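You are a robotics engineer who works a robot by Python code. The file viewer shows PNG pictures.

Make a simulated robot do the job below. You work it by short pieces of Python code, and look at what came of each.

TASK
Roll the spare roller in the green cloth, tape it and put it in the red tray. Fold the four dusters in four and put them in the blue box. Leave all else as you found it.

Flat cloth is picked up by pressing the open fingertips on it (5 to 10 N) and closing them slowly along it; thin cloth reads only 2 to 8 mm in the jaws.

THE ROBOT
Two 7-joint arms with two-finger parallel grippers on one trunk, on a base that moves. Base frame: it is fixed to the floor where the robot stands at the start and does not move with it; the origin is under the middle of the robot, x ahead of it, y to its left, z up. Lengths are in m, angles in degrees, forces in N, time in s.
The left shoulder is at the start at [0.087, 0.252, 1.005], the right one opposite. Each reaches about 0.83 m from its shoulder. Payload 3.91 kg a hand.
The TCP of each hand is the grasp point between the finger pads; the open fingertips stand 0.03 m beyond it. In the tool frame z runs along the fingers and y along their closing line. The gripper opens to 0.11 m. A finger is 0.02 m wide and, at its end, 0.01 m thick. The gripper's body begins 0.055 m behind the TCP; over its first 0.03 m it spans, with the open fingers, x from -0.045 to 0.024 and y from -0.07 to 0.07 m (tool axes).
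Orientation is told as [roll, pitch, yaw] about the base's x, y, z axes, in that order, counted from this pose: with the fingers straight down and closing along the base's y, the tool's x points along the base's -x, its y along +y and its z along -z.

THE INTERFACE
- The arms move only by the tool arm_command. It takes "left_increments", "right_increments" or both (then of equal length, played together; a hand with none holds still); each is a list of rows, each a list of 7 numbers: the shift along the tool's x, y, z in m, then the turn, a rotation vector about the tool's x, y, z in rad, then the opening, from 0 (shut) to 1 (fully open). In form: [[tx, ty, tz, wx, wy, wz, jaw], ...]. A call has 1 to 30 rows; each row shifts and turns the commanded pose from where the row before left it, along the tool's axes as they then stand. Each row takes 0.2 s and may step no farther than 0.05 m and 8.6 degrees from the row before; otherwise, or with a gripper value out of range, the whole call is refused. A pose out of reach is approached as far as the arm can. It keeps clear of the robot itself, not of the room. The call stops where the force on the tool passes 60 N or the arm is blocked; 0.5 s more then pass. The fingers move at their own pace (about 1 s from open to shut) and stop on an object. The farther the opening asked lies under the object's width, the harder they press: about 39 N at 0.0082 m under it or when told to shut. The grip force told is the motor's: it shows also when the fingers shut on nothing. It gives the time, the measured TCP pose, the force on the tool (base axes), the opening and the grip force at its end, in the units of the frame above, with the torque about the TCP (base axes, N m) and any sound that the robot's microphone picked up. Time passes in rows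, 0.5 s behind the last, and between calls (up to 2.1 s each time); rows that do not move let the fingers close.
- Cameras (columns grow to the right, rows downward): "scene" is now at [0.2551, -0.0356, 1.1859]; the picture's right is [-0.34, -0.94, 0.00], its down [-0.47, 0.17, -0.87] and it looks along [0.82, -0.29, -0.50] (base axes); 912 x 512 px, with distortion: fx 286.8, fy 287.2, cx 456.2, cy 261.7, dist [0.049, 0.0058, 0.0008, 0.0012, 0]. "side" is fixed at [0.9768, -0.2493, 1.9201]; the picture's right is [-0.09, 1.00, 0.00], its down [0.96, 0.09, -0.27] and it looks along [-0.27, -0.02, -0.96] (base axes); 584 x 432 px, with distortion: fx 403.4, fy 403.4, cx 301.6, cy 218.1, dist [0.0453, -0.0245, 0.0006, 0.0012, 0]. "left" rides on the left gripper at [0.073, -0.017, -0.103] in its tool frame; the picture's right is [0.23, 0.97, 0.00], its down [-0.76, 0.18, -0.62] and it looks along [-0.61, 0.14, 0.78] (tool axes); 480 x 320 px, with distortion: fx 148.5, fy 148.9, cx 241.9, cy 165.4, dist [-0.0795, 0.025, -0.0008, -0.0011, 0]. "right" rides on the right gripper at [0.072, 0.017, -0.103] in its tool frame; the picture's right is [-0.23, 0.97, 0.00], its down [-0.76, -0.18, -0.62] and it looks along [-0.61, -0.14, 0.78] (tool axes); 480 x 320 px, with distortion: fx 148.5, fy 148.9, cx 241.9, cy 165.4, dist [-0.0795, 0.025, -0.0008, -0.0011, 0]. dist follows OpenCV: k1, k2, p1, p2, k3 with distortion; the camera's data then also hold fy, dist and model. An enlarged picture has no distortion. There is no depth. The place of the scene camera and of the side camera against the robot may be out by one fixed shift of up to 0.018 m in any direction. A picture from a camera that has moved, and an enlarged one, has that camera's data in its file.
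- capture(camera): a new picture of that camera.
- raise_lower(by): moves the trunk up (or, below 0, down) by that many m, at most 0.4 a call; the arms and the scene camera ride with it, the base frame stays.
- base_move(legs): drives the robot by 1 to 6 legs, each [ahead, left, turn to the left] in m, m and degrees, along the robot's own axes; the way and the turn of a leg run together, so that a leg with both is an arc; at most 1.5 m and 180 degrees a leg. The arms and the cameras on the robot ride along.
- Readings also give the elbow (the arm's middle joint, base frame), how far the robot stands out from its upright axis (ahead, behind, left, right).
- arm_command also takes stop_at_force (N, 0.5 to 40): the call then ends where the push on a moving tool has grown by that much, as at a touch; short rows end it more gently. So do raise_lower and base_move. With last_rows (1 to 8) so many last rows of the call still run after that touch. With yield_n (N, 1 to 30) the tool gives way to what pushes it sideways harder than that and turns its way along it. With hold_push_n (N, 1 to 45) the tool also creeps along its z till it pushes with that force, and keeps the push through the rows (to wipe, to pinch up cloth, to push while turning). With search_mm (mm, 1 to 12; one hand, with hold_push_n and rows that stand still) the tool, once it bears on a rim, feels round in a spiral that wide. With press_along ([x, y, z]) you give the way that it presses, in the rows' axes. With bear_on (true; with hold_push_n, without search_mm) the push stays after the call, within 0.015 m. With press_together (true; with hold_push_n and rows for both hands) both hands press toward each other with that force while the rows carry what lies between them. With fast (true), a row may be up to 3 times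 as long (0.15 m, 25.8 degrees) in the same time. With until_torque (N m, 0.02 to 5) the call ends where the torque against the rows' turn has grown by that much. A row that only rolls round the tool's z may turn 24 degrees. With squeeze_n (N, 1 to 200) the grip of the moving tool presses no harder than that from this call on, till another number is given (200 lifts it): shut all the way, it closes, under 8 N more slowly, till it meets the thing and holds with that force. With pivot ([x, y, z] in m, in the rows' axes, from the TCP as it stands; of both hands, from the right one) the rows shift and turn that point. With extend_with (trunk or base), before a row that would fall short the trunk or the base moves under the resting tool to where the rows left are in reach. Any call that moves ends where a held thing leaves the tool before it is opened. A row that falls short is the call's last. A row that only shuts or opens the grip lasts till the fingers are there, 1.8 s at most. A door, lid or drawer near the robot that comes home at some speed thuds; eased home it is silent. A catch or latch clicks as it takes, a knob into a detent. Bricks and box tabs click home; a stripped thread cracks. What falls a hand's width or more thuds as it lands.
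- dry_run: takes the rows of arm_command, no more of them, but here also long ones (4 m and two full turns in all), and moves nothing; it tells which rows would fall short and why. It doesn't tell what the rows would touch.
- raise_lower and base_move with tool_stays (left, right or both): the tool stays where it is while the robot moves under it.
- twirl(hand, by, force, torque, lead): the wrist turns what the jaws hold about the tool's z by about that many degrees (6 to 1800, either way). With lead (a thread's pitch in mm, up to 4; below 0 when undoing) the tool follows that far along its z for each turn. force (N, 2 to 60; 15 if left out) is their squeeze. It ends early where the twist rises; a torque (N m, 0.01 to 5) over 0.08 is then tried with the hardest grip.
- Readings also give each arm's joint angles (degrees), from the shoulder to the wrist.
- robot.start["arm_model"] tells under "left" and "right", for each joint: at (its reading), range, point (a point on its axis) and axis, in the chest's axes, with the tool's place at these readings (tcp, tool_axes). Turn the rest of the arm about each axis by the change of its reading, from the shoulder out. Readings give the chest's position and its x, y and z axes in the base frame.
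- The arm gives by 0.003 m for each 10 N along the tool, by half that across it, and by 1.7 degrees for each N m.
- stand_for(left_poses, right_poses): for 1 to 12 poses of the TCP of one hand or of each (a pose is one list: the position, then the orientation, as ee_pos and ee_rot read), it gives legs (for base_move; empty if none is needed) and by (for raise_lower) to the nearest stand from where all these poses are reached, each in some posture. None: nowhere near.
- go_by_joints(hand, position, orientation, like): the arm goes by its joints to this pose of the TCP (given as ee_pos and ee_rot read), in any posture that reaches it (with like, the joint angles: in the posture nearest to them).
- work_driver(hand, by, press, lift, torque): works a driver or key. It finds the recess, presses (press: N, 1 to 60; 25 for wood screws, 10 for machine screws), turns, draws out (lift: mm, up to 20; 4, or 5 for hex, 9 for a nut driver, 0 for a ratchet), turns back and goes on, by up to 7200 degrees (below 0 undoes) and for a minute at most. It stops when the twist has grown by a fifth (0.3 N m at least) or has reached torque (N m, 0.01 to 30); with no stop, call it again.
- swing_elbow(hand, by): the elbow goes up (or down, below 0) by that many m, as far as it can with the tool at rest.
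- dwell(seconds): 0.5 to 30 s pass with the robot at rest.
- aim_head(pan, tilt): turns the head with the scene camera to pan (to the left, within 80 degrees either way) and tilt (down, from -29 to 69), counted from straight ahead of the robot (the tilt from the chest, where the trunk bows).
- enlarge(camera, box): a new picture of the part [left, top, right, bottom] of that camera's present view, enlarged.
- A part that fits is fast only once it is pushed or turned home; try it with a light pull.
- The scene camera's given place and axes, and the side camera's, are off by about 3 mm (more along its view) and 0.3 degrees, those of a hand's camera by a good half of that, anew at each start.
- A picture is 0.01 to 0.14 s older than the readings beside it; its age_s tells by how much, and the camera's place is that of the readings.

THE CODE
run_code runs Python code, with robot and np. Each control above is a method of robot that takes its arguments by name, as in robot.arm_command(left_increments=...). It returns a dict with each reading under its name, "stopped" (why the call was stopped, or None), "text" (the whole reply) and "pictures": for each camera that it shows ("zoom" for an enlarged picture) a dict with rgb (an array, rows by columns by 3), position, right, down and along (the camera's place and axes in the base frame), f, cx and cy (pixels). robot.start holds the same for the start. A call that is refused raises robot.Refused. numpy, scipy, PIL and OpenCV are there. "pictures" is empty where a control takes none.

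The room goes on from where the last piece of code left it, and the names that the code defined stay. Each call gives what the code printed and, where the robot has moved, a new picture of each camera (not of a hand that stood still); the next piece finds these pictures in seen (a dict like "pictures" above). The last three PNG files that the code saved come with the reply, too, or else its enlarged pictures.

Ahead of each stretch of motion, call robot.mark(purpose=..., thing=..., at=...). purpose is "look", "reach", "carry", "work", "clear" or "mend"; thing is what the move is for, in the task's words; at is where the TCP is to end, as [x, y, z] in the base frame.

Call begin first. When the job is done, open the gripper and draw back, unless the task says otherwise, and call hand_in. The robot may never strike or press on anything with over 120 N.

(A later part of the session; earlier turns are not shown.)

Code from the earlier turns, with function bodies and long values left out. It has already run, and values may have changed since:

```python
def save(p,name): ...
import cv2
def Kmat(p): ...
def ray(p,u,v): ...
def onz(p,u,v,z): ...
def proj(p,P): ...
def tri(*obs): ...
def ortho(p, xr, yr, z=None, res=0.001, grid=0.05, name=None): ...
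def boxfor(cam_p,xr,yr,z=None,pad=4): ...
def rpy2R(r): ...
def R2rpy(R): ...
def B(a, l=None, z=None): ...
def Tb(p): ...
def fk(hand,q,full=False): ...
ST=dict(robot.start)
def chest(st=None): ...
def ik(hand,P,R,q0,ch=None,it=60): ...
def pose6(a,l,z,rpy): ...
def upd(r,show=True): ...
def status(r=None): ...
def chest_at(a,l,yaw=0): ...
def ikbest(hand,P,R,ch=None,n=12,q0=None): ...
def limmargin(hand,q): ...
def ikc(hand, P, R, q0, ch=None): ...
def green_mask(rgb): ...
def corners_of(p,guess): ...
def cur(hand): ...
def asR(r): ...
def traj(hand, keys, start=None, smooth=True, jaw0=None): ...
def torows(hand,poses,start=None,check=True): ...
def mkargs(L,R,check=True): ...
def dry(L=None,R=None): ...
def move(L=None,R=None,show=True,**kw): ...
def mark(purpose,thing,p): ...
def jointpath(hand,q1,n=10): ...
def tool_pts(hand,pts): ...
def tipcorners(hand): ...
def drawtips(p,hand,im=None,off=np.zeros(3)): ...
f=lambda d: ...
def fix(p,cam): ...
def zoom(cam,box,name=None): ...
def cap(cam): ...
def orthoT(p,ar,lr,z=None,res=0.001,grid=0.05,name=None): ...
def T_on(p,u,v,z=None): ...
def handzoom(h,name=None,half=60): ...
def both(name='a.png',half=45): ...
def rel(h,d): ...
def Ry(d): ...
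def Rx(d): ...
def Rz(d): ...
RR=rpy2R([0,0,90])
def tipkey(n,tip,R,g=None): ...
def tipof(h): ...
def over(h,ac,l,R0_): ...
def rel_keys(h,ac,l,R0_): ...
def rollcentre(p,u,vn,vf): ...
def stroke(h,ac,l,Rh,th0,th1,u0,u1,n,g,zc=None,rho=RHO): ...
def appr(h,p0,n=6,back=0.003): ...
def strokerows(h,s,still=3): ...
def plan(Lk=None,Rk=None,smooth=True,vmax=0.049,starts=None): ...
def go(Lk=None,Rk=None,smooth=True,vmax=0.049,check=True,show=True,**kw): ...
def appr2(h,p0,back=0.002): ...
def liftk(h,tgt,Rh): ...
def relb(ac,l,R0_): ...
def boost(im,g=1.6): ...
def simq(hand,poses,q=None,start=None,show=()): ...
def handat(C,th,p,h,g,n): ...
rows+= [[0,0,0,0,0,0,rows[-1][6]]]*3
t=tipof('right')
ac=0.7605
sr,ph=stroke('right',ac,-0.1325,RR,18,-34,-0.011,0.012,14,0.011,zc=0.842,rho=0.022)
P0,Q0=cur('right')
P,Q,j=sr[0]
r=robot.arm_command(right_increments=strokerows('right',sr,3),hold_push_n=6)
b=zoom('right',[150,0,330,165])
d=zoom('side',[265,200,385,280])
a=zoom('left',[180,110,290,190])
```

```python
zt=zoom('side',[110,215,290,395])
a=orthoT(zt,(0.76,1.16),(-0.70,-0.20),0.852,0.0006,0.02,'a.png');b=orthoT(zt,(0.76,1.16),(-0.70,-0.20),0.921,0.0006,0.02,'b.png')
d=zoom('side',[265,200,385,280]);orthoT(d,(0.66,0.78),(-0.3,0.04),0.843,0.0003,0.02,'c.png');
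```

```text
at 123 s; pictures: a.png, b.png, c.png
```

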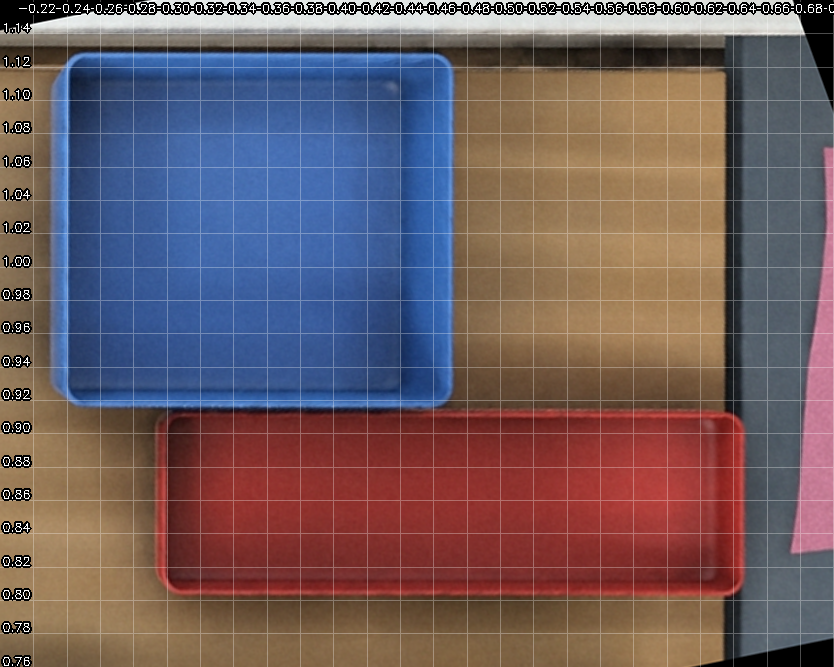

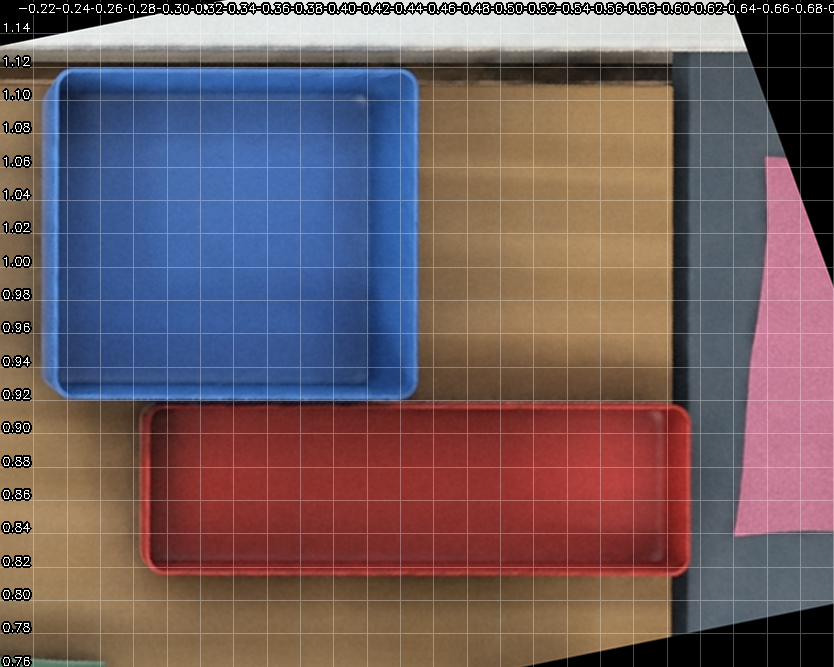

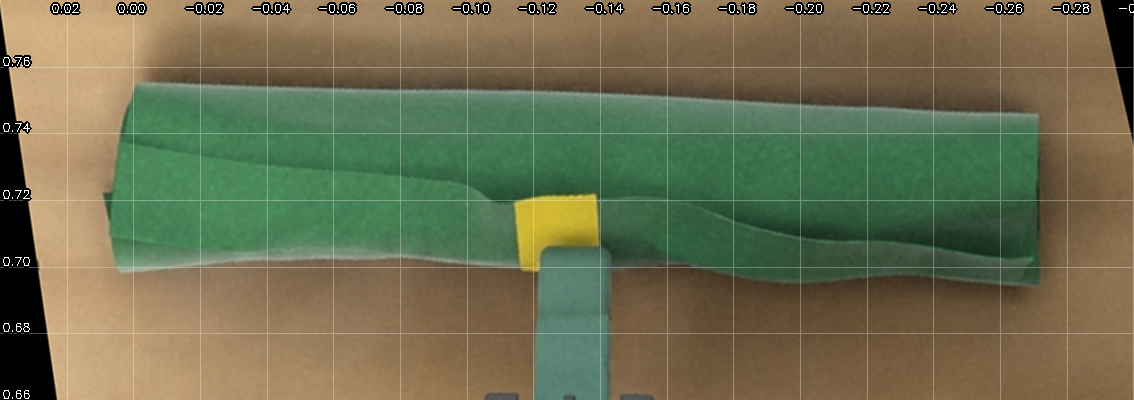

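```python
C0=[0.7235,-0.1325,0.843]
P0,Q0=cur('right');ks=[(2,P0-0.022*Q0[:,2]+np.array([0.004,0,0.006]),Ry(-26)@RR,0.02),handat(C0,0,0.0,0.042,0.066,4),handat(C0,10,0.001,0.015,0.068,2),handat(C0,10,0.001,-0.006,0.068,2)]
mark('reach','rolled roller',ks[-1][1])
go(None,ks+[(1,None,None,0.03)],squeeze_n=25)
b=zoom('right',[150,20,330,175]);save(cv2.resize(b['rgb'],None,fx=1.5,fy=1.5,interpolation=cv2.INTER_CUBIC),'a.png');c=zoom('scene',[360,225,540,325],'c.png')
```

```text
t=125.6 stopped=stopped in row 11 (right hand): the force on the tool passed its limit at 63 N (the readings are from after the stop); the commanded pose is now the measured one
 L T[0.7448 0.041  0.9841] rpyT[ -0.3  -0.3 -90. ] F[-0.2 -0.2 -0.1] gap 0.0298 grip 0 q[115  41 -89 104  91 -91 -27]
 R T[ 0.7419 -0.1305  0.8948] rpyT[ 6.1 -0.5 89.6] F[ 0.8 -0.7  6.4] gap 0.0682 grip 0 q[ 111    7 -100   79   95  -81  -18]
  >> right joints allow a turn about the tool's z of: [190.0, -150.0] | stops so far: 1, the hardest at 63 N | stopped in row 11 (right hand): the force on the tool passed its limit at 63 N (the readings are from after the stop); the commanded pose is now the measured one
at 128 s; hardest force stop 63 N; pictures: scene, right, side, a.png, c.png
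```

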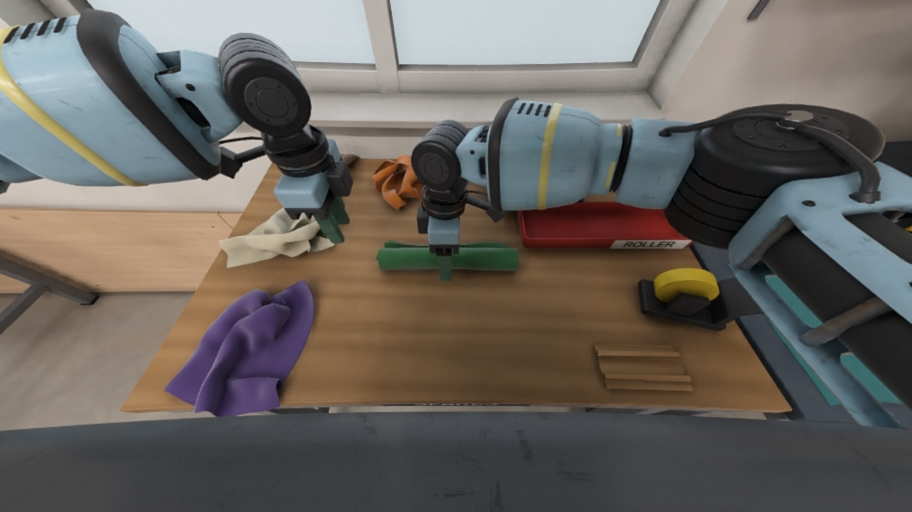

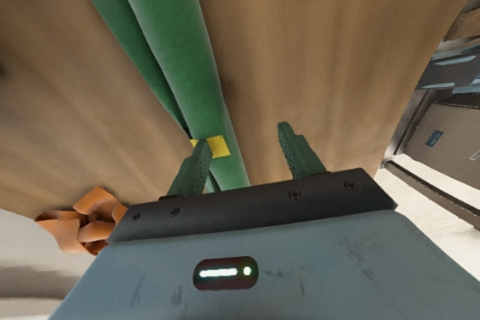

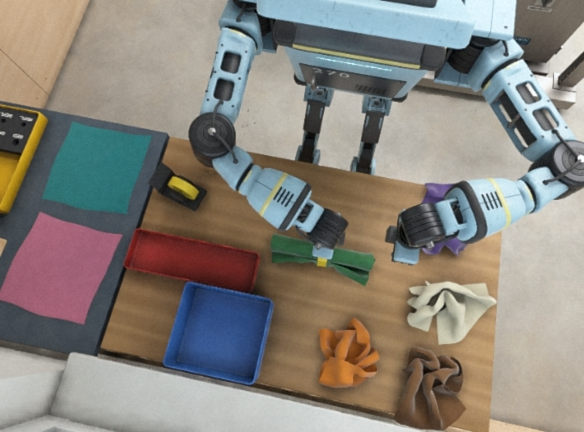

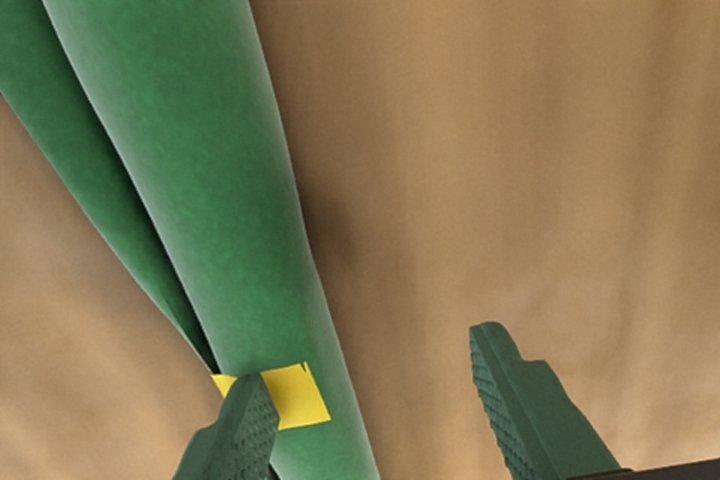

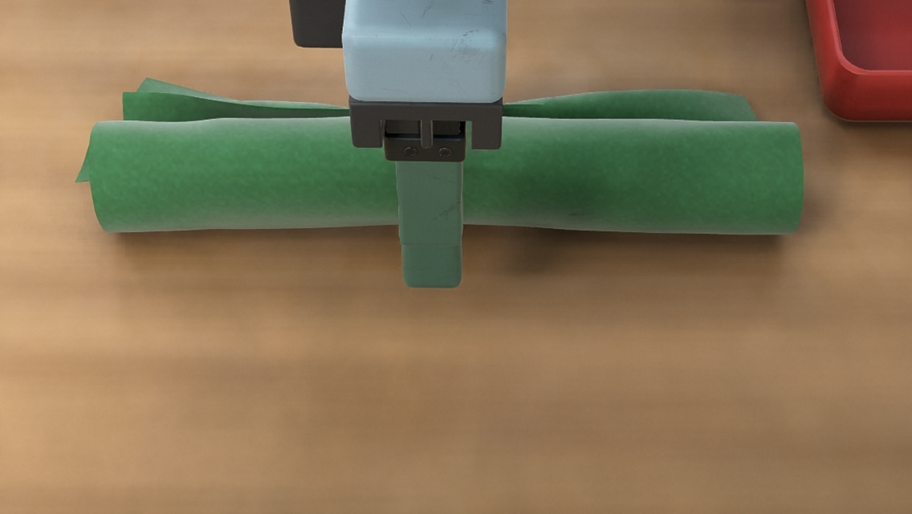

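```python
print(rollcentre(c,300,227,117),rollcentre(c,600,230,119))
mark('mend','rolled roller',rel('right',[0,0,0.015]))
go(None,[(3,rel('right',[0,0,0.005]),None,0.068),(2,rel('right',[0,0,0.016]),None,0.068)])
c=zoom('scene',[360,225,540,325],'c.png');d=zoom('side',[265,215,385,295]);orthoT(d,(0.70,0.83),(-0.3,0.04),0.843,0.0003,0.02,'b.png');
b=zoom('right',[150,50,330,175]);save(cv2.resize(b['rgb'],None,fx=1.5,fy=1.5,interpolation=cv2.INTER_CUBIC),'a.png')
```

```text
(np.float64(0.7647713733120501), np.float64(-0.07659102885865936), np.float64(0.022160556563146243)) (np.float64(0.7637194021942652), np.float64(-0.19750358610145327), np.float64(0.022335131765127993))
t=131.2 stopped=None
 L T[0.7444 0.0404 0.9855] rpyT[ -0.3  -0.3 -90. ] F[-0.2 -0.2  0. ] gap 0.0298 grip 0 q[115  41 -89 104  91 -91 -27]
 R T[ 0.7395 -0.131   0.9094] rpyT[ 7.  -0.5 89.6] F[ 0.1 -0.3 -0.3] gap 0.0678 grip 0 q[112   7 -99  79  97 -82 -18]
  >> right joints allow a turn about the tool's z of: [190.0, -150.0] | stops so far: 1, the hardest at 63 N
at 131 s; pictures: scene, right, side, c.png, b.png, a.png
```

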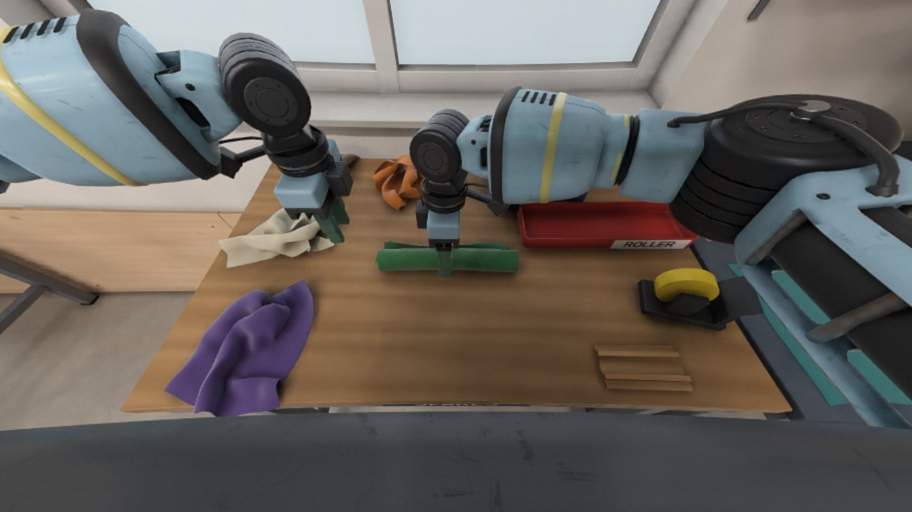

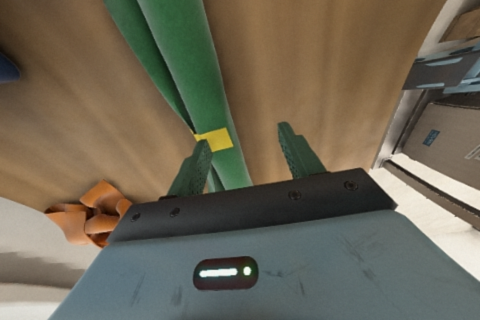

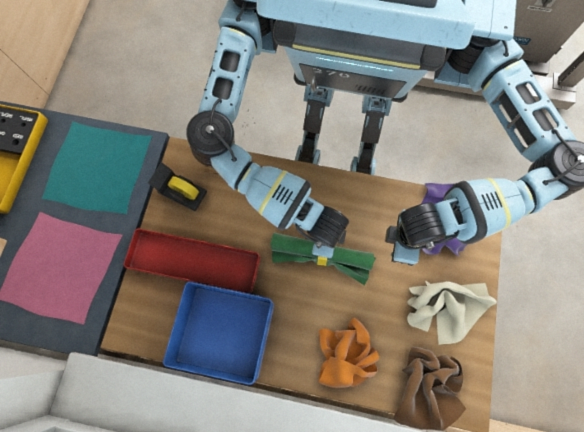

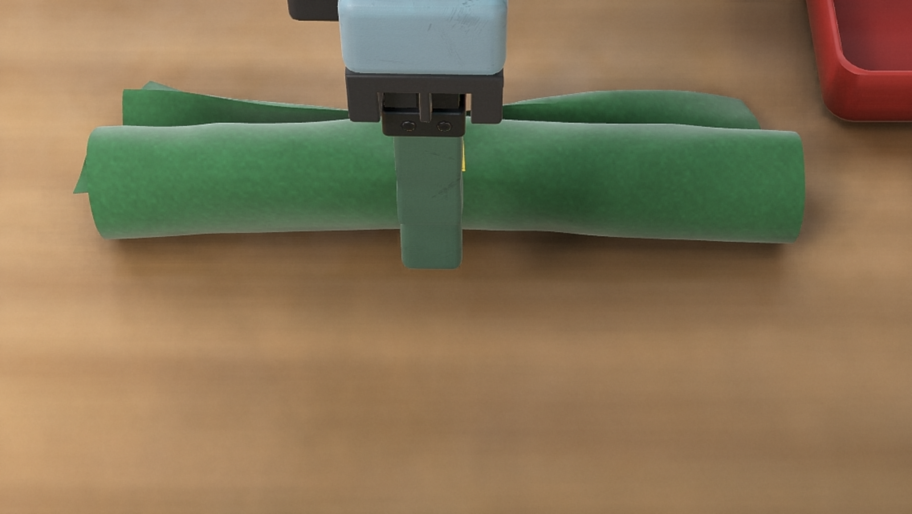

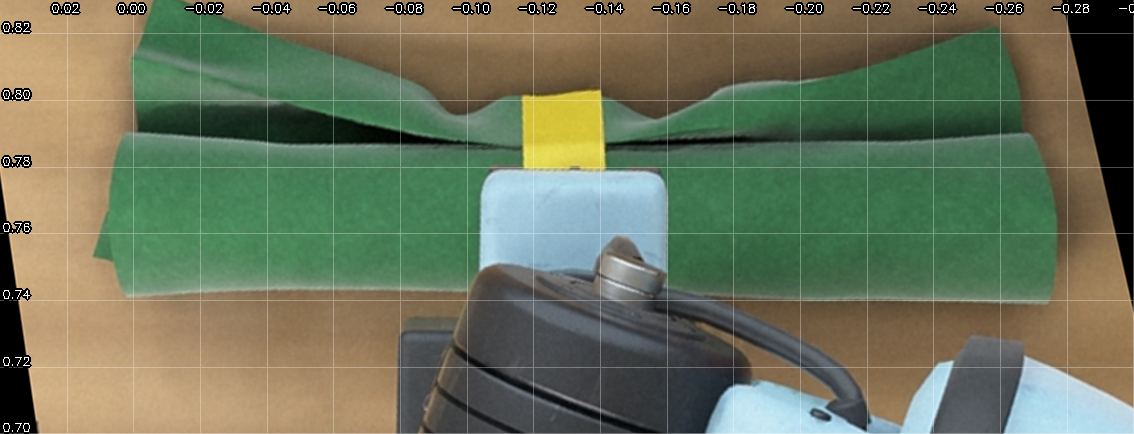

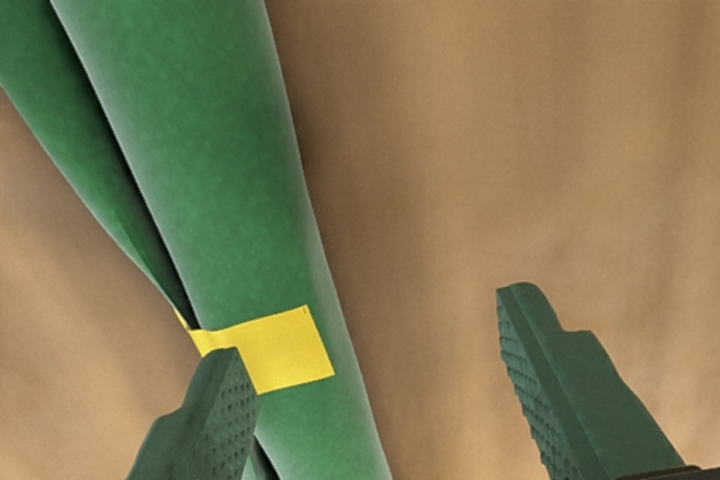

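```python
print(rollcentre(c,300,232,122),rollcentre(c,600,236,125))
ac=0.7625
sr,ph=stroke('right',ac,-0.1315,RR,19,-24,-0.013,0.015,14,0.015,zc=0.842,rho=0.022);print(ph)
mark('mend','green cloth',sr[-1][0])
P,Q,j=sr[0]
go(None,[(4,P-0.018*Q[:,2],Q,0.015),(1,P-0.007*Q[:,2],Q,0.015)],squeeze_n=200)
go(None,[(3,P+0.006*Q[:,2],Q,0.015)],stop_at_force=3);print(cur('right')[0],P)
if abs(np.linalg.norm(cur('right')[0]-P))<0.004:
    r=robot.arm_command(right_increments=strokerows('right',sr,3),hold_push_n=5);upd(r);print(tipof('right'),sr[-1][0])
b=zoom('right',[150,20,330,175]);save(cv2.resize(b['rgb'],None,fx=1.5,fy=1.5,interpolation=cv2.INTER_CUBIC),'a.png');d=zoom('side',[265,200,385,280]);orthoT(d,(0.66,0.80),(-0.3,0.04),0.843,0.0003,0.02,'b.png');
```

```text
(np.float64(0.7623665385321317), np.float64(-0.07678685675839161), np.float64(0.022097168185664023)) (np.float64(0.7608294172394852), np.float64(-0.19733240631936175), np.float64(0.022260610322015616))
-115.92190119846842
t=132.7 stopped=None
 L T[0.7443 0.0403 0.9854] rpyT[ -0.3  -0.3 -90. ] F[-0.1 -0.1 -0.2] gap 0.0298 grip 0 q[115  41 -89 104  91 -91 -27]
 R T[ 0.7945 -0.132   0.8937] rpyT[19.  -0.1 90. ] F[ 0.2 -0.4 -0.5] gap 0.0150 grip 0 q[107  -5 -96  43 103 -94 -42]
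  >> right joints allow a turn about the tool's z of: [220.0, -130.0] | stops so far: 1, the hardest at 63 N
t=133.9 stopped=stopped in row 3 (right hand): the force on the tool changed by as much as was asked; the commanded pose now lies on the row's line, as far along as the tool got
 L T[0.7443 0.0404 0.9852] rpyT[ -0.3  -0.3 -90. ] F[-0.3 -0.1 -0.2] gap 0.0298 grip 0 q[115  41 -90 104  91 -91 -28]
 R T[ 0.7911 -0.131   0.8863] rpyT[19.1 -0.1 90. ] F[ 0.1 -0.2  0.1] gap 0.0150 grip 0 q[106  -5 -98  43 105 -92 -42]
  >> right joints allow a turn about the tool's z of: [220.0, -130.0] | stops so far: 1, the hardest at 63 N | stopped in row 3 (right hand): the force on the tool changed by as much as was asked; the commanded pose now lies on the row's line, as far along as the tool got
[ 0.7911 -0.131   0.8863] [ 0.7917 -0.1315  0.8869]
t=137.7 stopped=None
 L T[0.744  0.0404 0.9854] rpyT[ -0.3  -0.3 -90. ] F[-0.3  0.   0.1] gap 0.0298 grip 0 q[115  41 -90 104  91 -91 -28]
 R T[ 0.6819 -0.1316  0.8805] rpyT[-24.2  -0.1  90.1] F[-0.6 -0.3  4.8] gap 0.0154 grip 1 q[ 114    8 -110  110   59  -78   20]
[ 0.6942 -0.1315  0.8531] [ 0.6831 -0.1315  0.8834]
at 138 s; pictures: scene, right, side, a.png, b.png
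```

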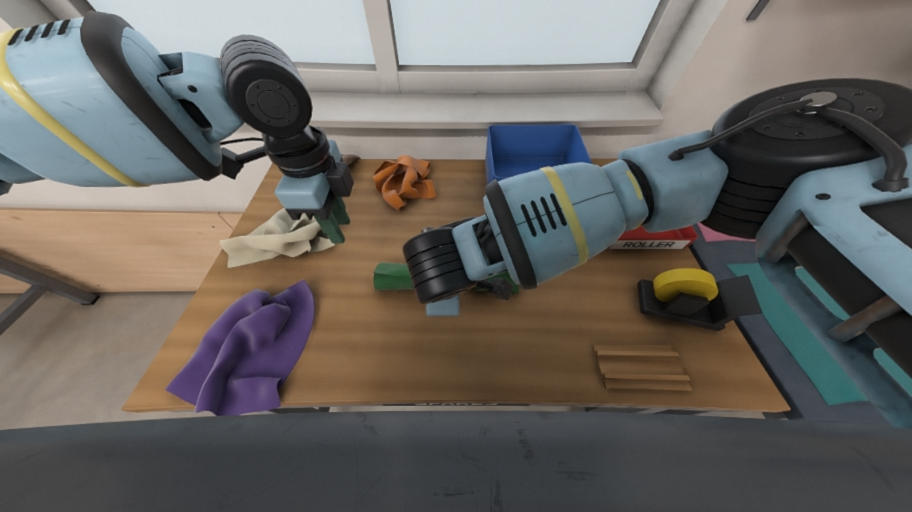

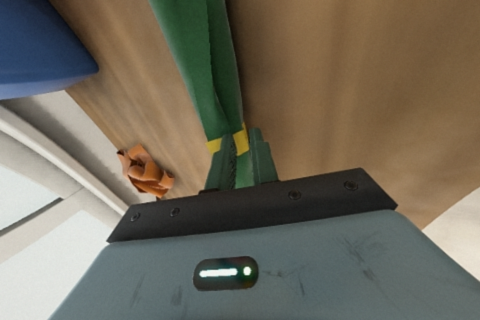

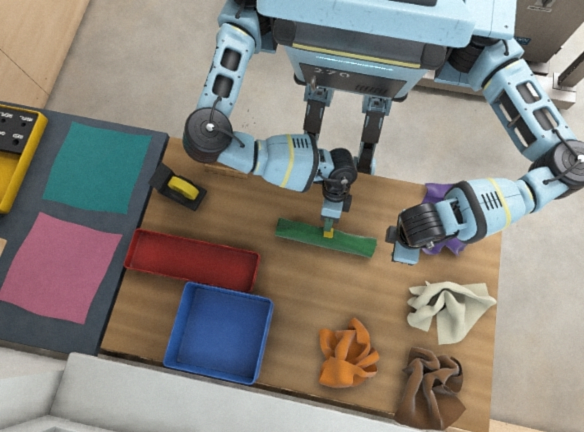

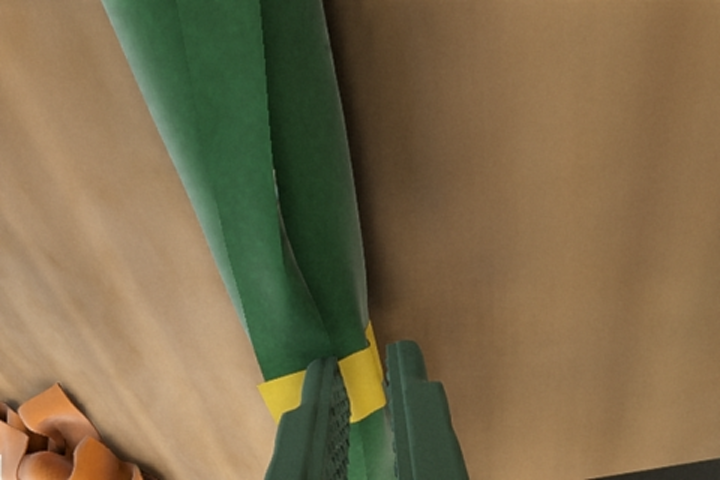

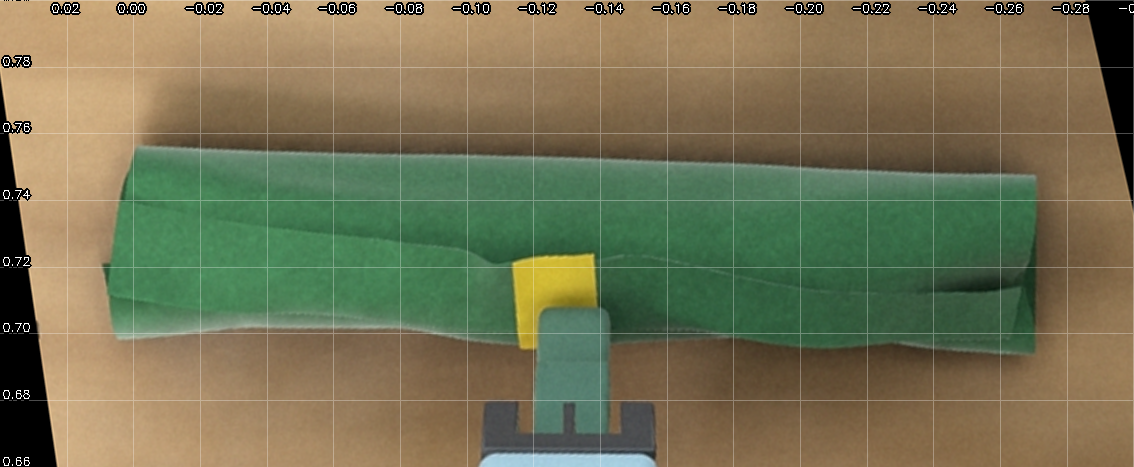

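```python
dv=np.array([-0.25,0,0.97])
go(None,[(5,rel('right',0.004*dv),None,0.015),(2,rel('right',0.016*dv),None,0.015)],smooth=False)
d=zoom('side',[265,200,385,280]);orthoT(d,(0.66,0.82),(-0.3,0.04),0.843,0.0003,0.02,'b.png');
```

```text
t=139.7 stopped=None
 L T[0.7443 0.0404 0.9854] rpyT[ -0.3  -0.3 -90. ] F[-0.2 -0.2 -0.1] gap 0.0298 grip 0 q[115  41 -90 104  91 -91 -28]
 R T[ 0.6778 -0.1318  0.8941] rpyT[-24.    0.   90.1] F[-0.2  0.   0.1] gap 0.0150 grip 0 q[ 115    9 -109  112   60  -79   20]
  >> right joints allow a turn about the tool's z of: [190.0, -200.0] | stops so far: 1, the hardest at 63 N
at 140 s; pictures: scene, right, side, b.png
```

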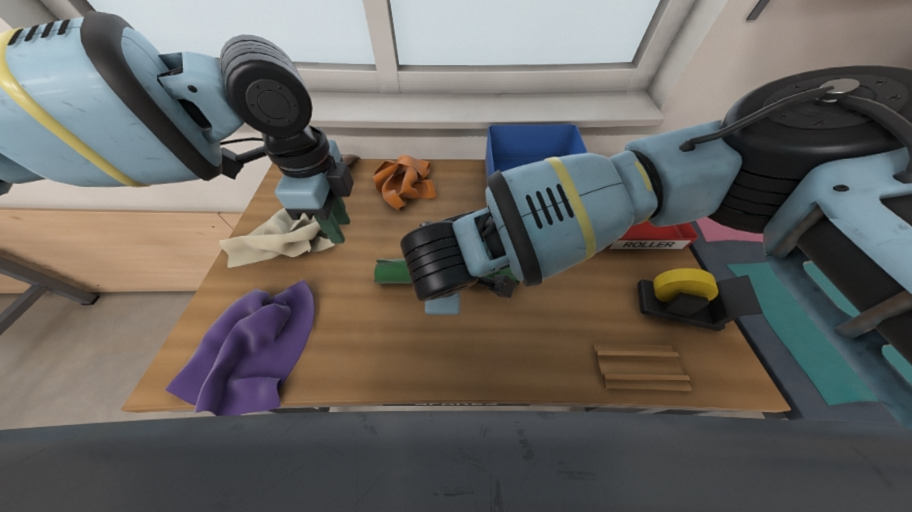

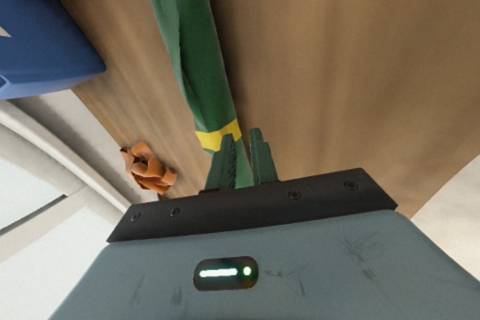

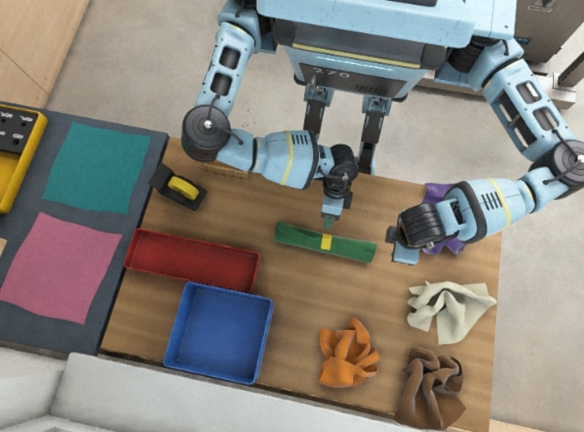

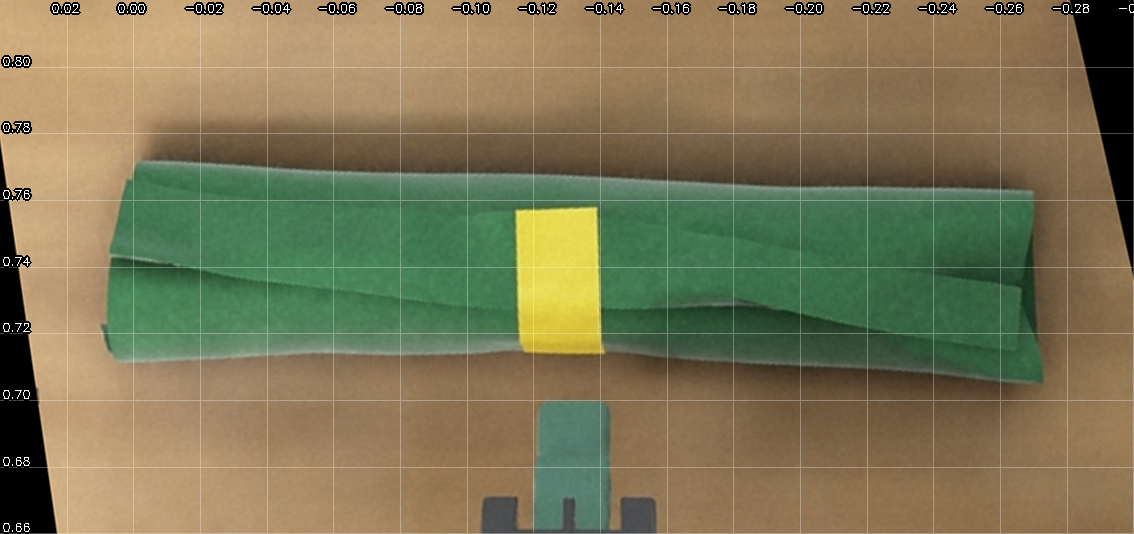

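```python
d=zoom('side',[265,200,385,290]);orthoT(d,(0.68,0.84),(-0.3,0.04),0.843,0.0003,0.02,'b.png');
r=robot.capture(camera='right');print(r['clock']);save(cv2.resize(r['pictures']['right']['rgb'],None,fx=2,fy=2),'a.png')
a=zoom('left',[180,110,290,190]);save(cv2.resize(a['rgb'],None,fx=1.5,fy=1.5,interpolation=cv2.INTER_CUBIC),'c.png')
```

```text
Traceback (most recent call last):
  File "code70", line 3, in <module>
    r=robot.capture(camera='right');print(r['clock']);save(cv2.resize(r['pictures']['right']['rgb'],None,fx=2,fy=2),'a.png')
                                          ~^^^^^^^^^
KeyError: 'clock'
at 140 s; pictures: b.png
```

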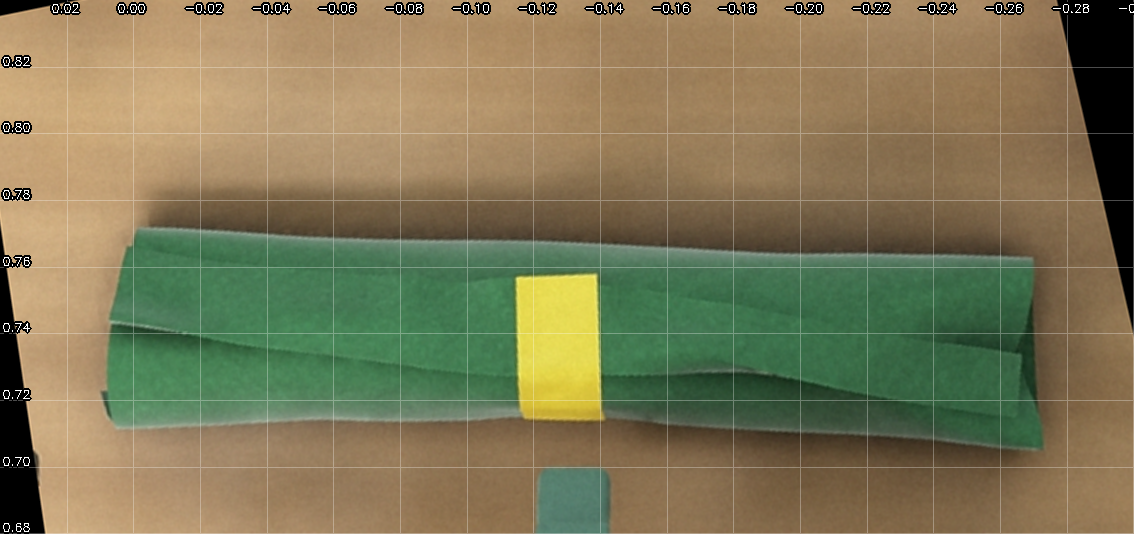

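```python
C0=[0.738,-0.1315,0.843]
mark('reach','rolled roller',[0.745,-0.1315,0.866])
P0,Q0=cur('right')
go(None,[(2,P0+np.array([0.008,0,0.016]),Ry(-14)@RR,0.035),handat(C0,14,0.002,0.046,0.072,4)])
c=zoom('scene',[360,225,540,325],'c.png');d=zoom('side',[265,200,385,290]);orthoT(d,(0.68,0.84),(-0.3,0.04),0.843,0.0003,0.02,'b.png');
b=zoom('right',[150,50,330,175]);save(cv2.resize(drawtips(b,'right'),None,fx=1.5,fy=1.5,interpolation=cv2.INTER_CUBIC),'a.png')
```

```text
t=141.6 stopped=None
 L T[0.7441 0.0402 0.9859] rpyT[ -0.3  -0.3 -90. ] F[-0.2  0.   0.1] gap 0.0298 grip 0 q[115  41 -90 104  91 -91 -28]
 R T[ 0.7584 -0.1313  0.9163] rpyT[14.1  0.2 89.9] F[ 0.1 -0.4 -0.4] gap 0.0723 grip 0 q[110   3 -97  66 102 -89 -28]
  >> right joints allow a turn about the tool's z of: [220.0, -140.0] | stops so far: 1, the hardest at 63 N
at 142 s; pictures: scene, right, side, c.png, b.png, a.png
```

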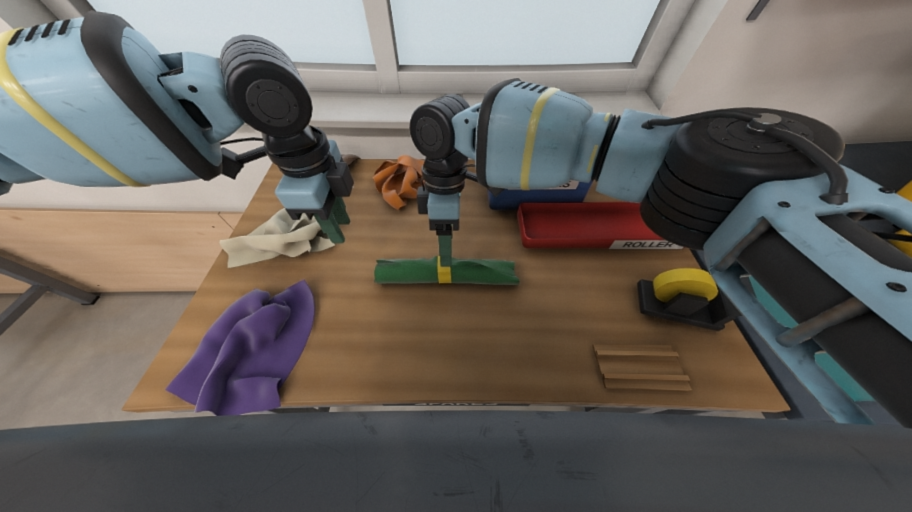

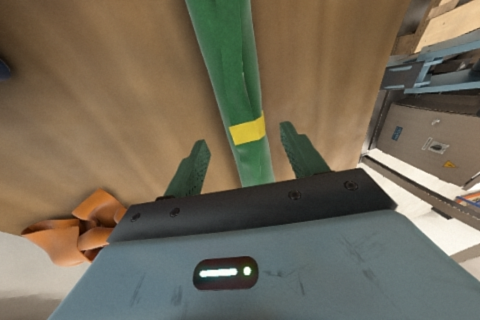

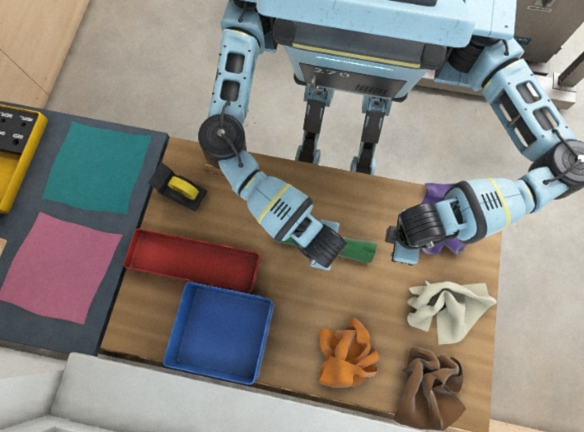

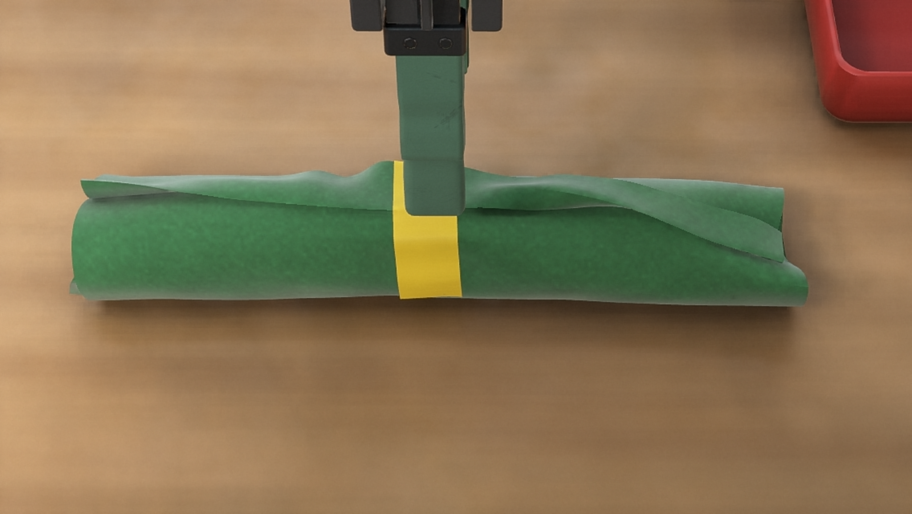

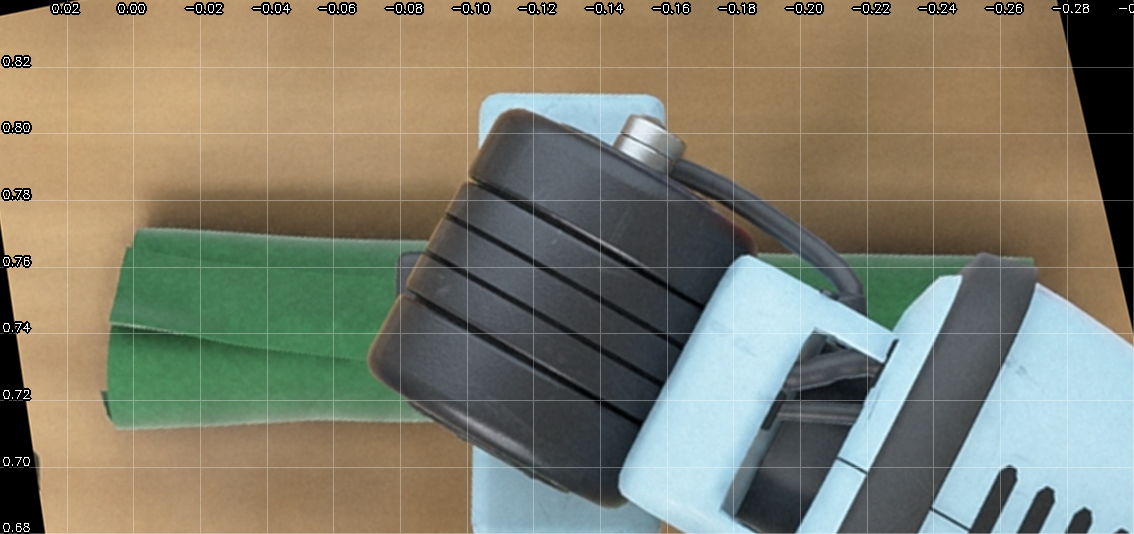

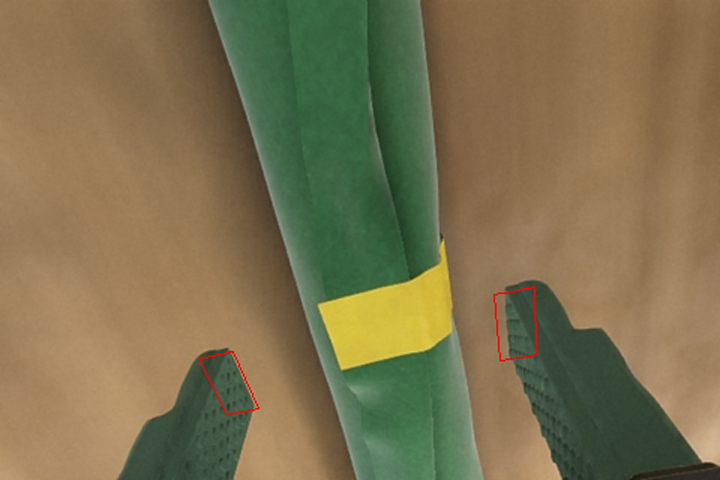

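```python
C0=np.array([0.737,-0.1315,0.843])
go(None,[handat(C0,17,0.003,0.02,0.064,2),handat(C0,17,0.003,-0.005,0.060,3),handat(C0,17,0.0,-0.005,0.03,3),(1,None,None,0.03)])
print(ST['right_finger_gap'])
if 0.038<ST['right_finger_gap']<0.047:
    mark('work','rolled roller',[0.705,-0.1315,0.868])
    ks=[handat(C0+[0.0215*np.radians(th-17),0,dz],th,0,-0.005,0.03,2) for th,dz in[(2,0.002),(-13,0.002),(-28,0.0005)]]
    go(None,ks)
b=zoom('right',[150,20,330,175]);save(cv2.resize(b['rgb'],None,fx=1.5,fy=1.5,interpolation=cv2.INTER_CUBIC),'a.png');d=zoom('side',[265,200,385,280]);orthoT(d,(0.66,0.80),(-0.3,0.04),0.843,0.0003,0.02,'b.png');
```

```text
t=143.7 stopped=None
 L T[0.7445 0.0404 0.9852] rpyT[ -0.3  -0.3 -90. ] F[ 0.  -0.2 -0.1] gap 0.0298 grip 0 q[115  41 -90 103  91 -91 -28]
 R T[ 0.7448 -0.1316  0.8658] rpyT[16.9 -0.2 90. ] F[ 0.1 -0.4 -0.5] gap 0.0413 grip 39 q[105   3 -98  64 100 -87 -29]
  >> right joints allow a turn about the tool's z of: [220.0, -140.0] | stops so far: 1, the hardest at 63 N
0.0413
t=145.3 stopped=None
 L T[0.7445 0.0403 0.9854] rpyT[ -0.3  -0.3 -90. ] F[-0.1 -0.1  0.1] gap 0.0298 grip 0 q[115  41 -89 104  91 -91 -27]
 R T[ 0.7078 -0.1318  0.866 ] rpyT[-27.9   0.1  90. ] F[ 0.2  0.  -2.9] gap 0.0413 grip 39 q[ 114    8 -113  106   55  -76   20]
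  >> right joints allow a turn about the tool's z of: [220.0, -170.0] | stops so far: 1, the hardest at 63 N
at 145 s; pictures: scene, right, side, a.png, b.png
```

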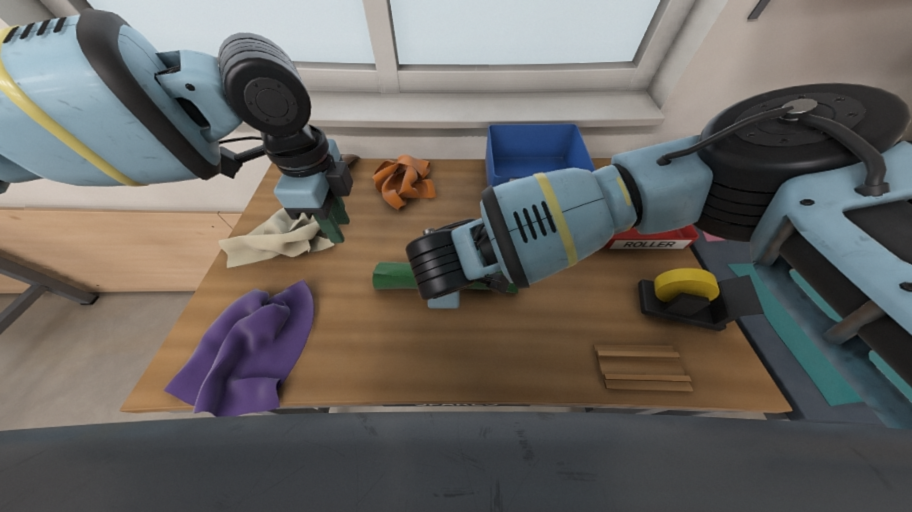

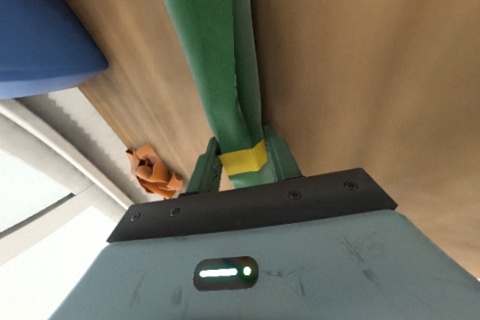

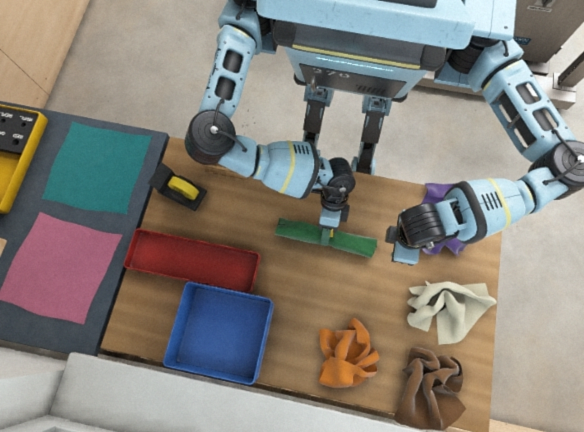

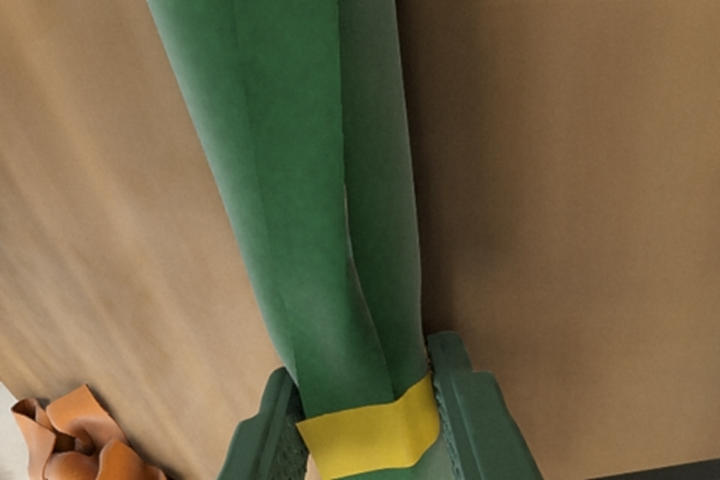

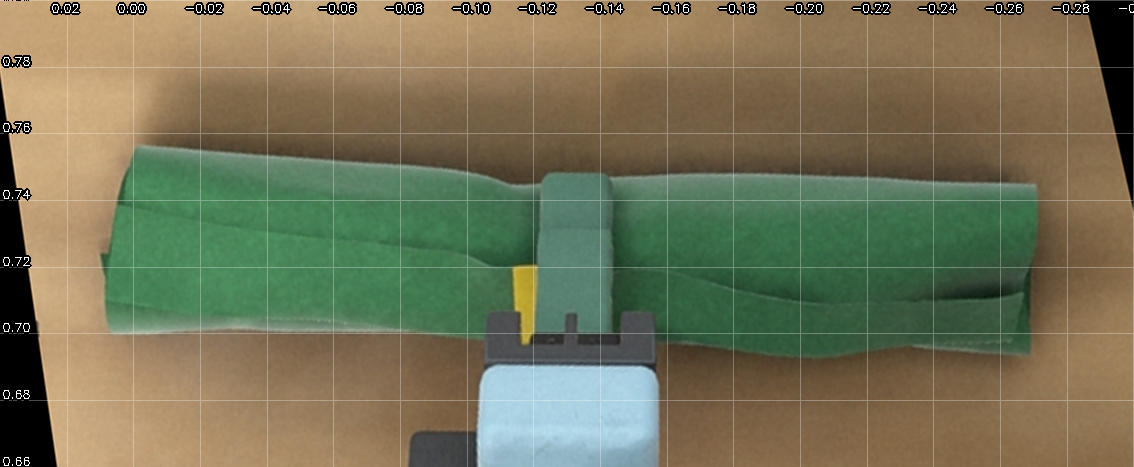

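```python
C1=np.array([0.7202,-0.1315,0.843]);mark('reach','rolled roller',[0.73,-0.1315,0.866])
go(None,[handat(C1+[0,0,-0.001],-27,0.001,-0.004,0.04,2),handat(C1,-22,0.002,-0.002,0.054,2),handat(C1,0,0.001,-0.003,0.055,3),handat(C1,21,0.001,-0.004,0.055,3),handat(C1,21,0.0,-0.005,0.03,3),(1,None,None,0.03)])
b=zoom('right',[150,20,330,175]);save(cv2.resize(b['rgb'],None,fx=1.5,fy=1.5,interpolation=cv2.INTER_CUBIC),'a.png');c=zoom('scene',[360,225,540,325],'c.png')
```

```text
t=148.7 stopped=None
 L T[0.7441 0.0406 0.985 ] rpyT[ -0.3  -0.3 -90. ] F[0. 0. 0.] gap 0.0298 grip 0 q[115  41 -90 103  91 -91 -28]
 R T[ 0.7298 -0.1309  0.867 ] rpyT[20.9 -0.1 90.2] F[ 0.5 -0.2  1.6] gap 0.0413 grip 39 q[105   3 -99  65 105 -88 -29]
  >> right joints allow a turn about the tool's z of: [210.0, -140.0] | stops so far: 1, the hardest at 63 N
at 149 s; pictures: scene, right, side, a.png, c.png
```

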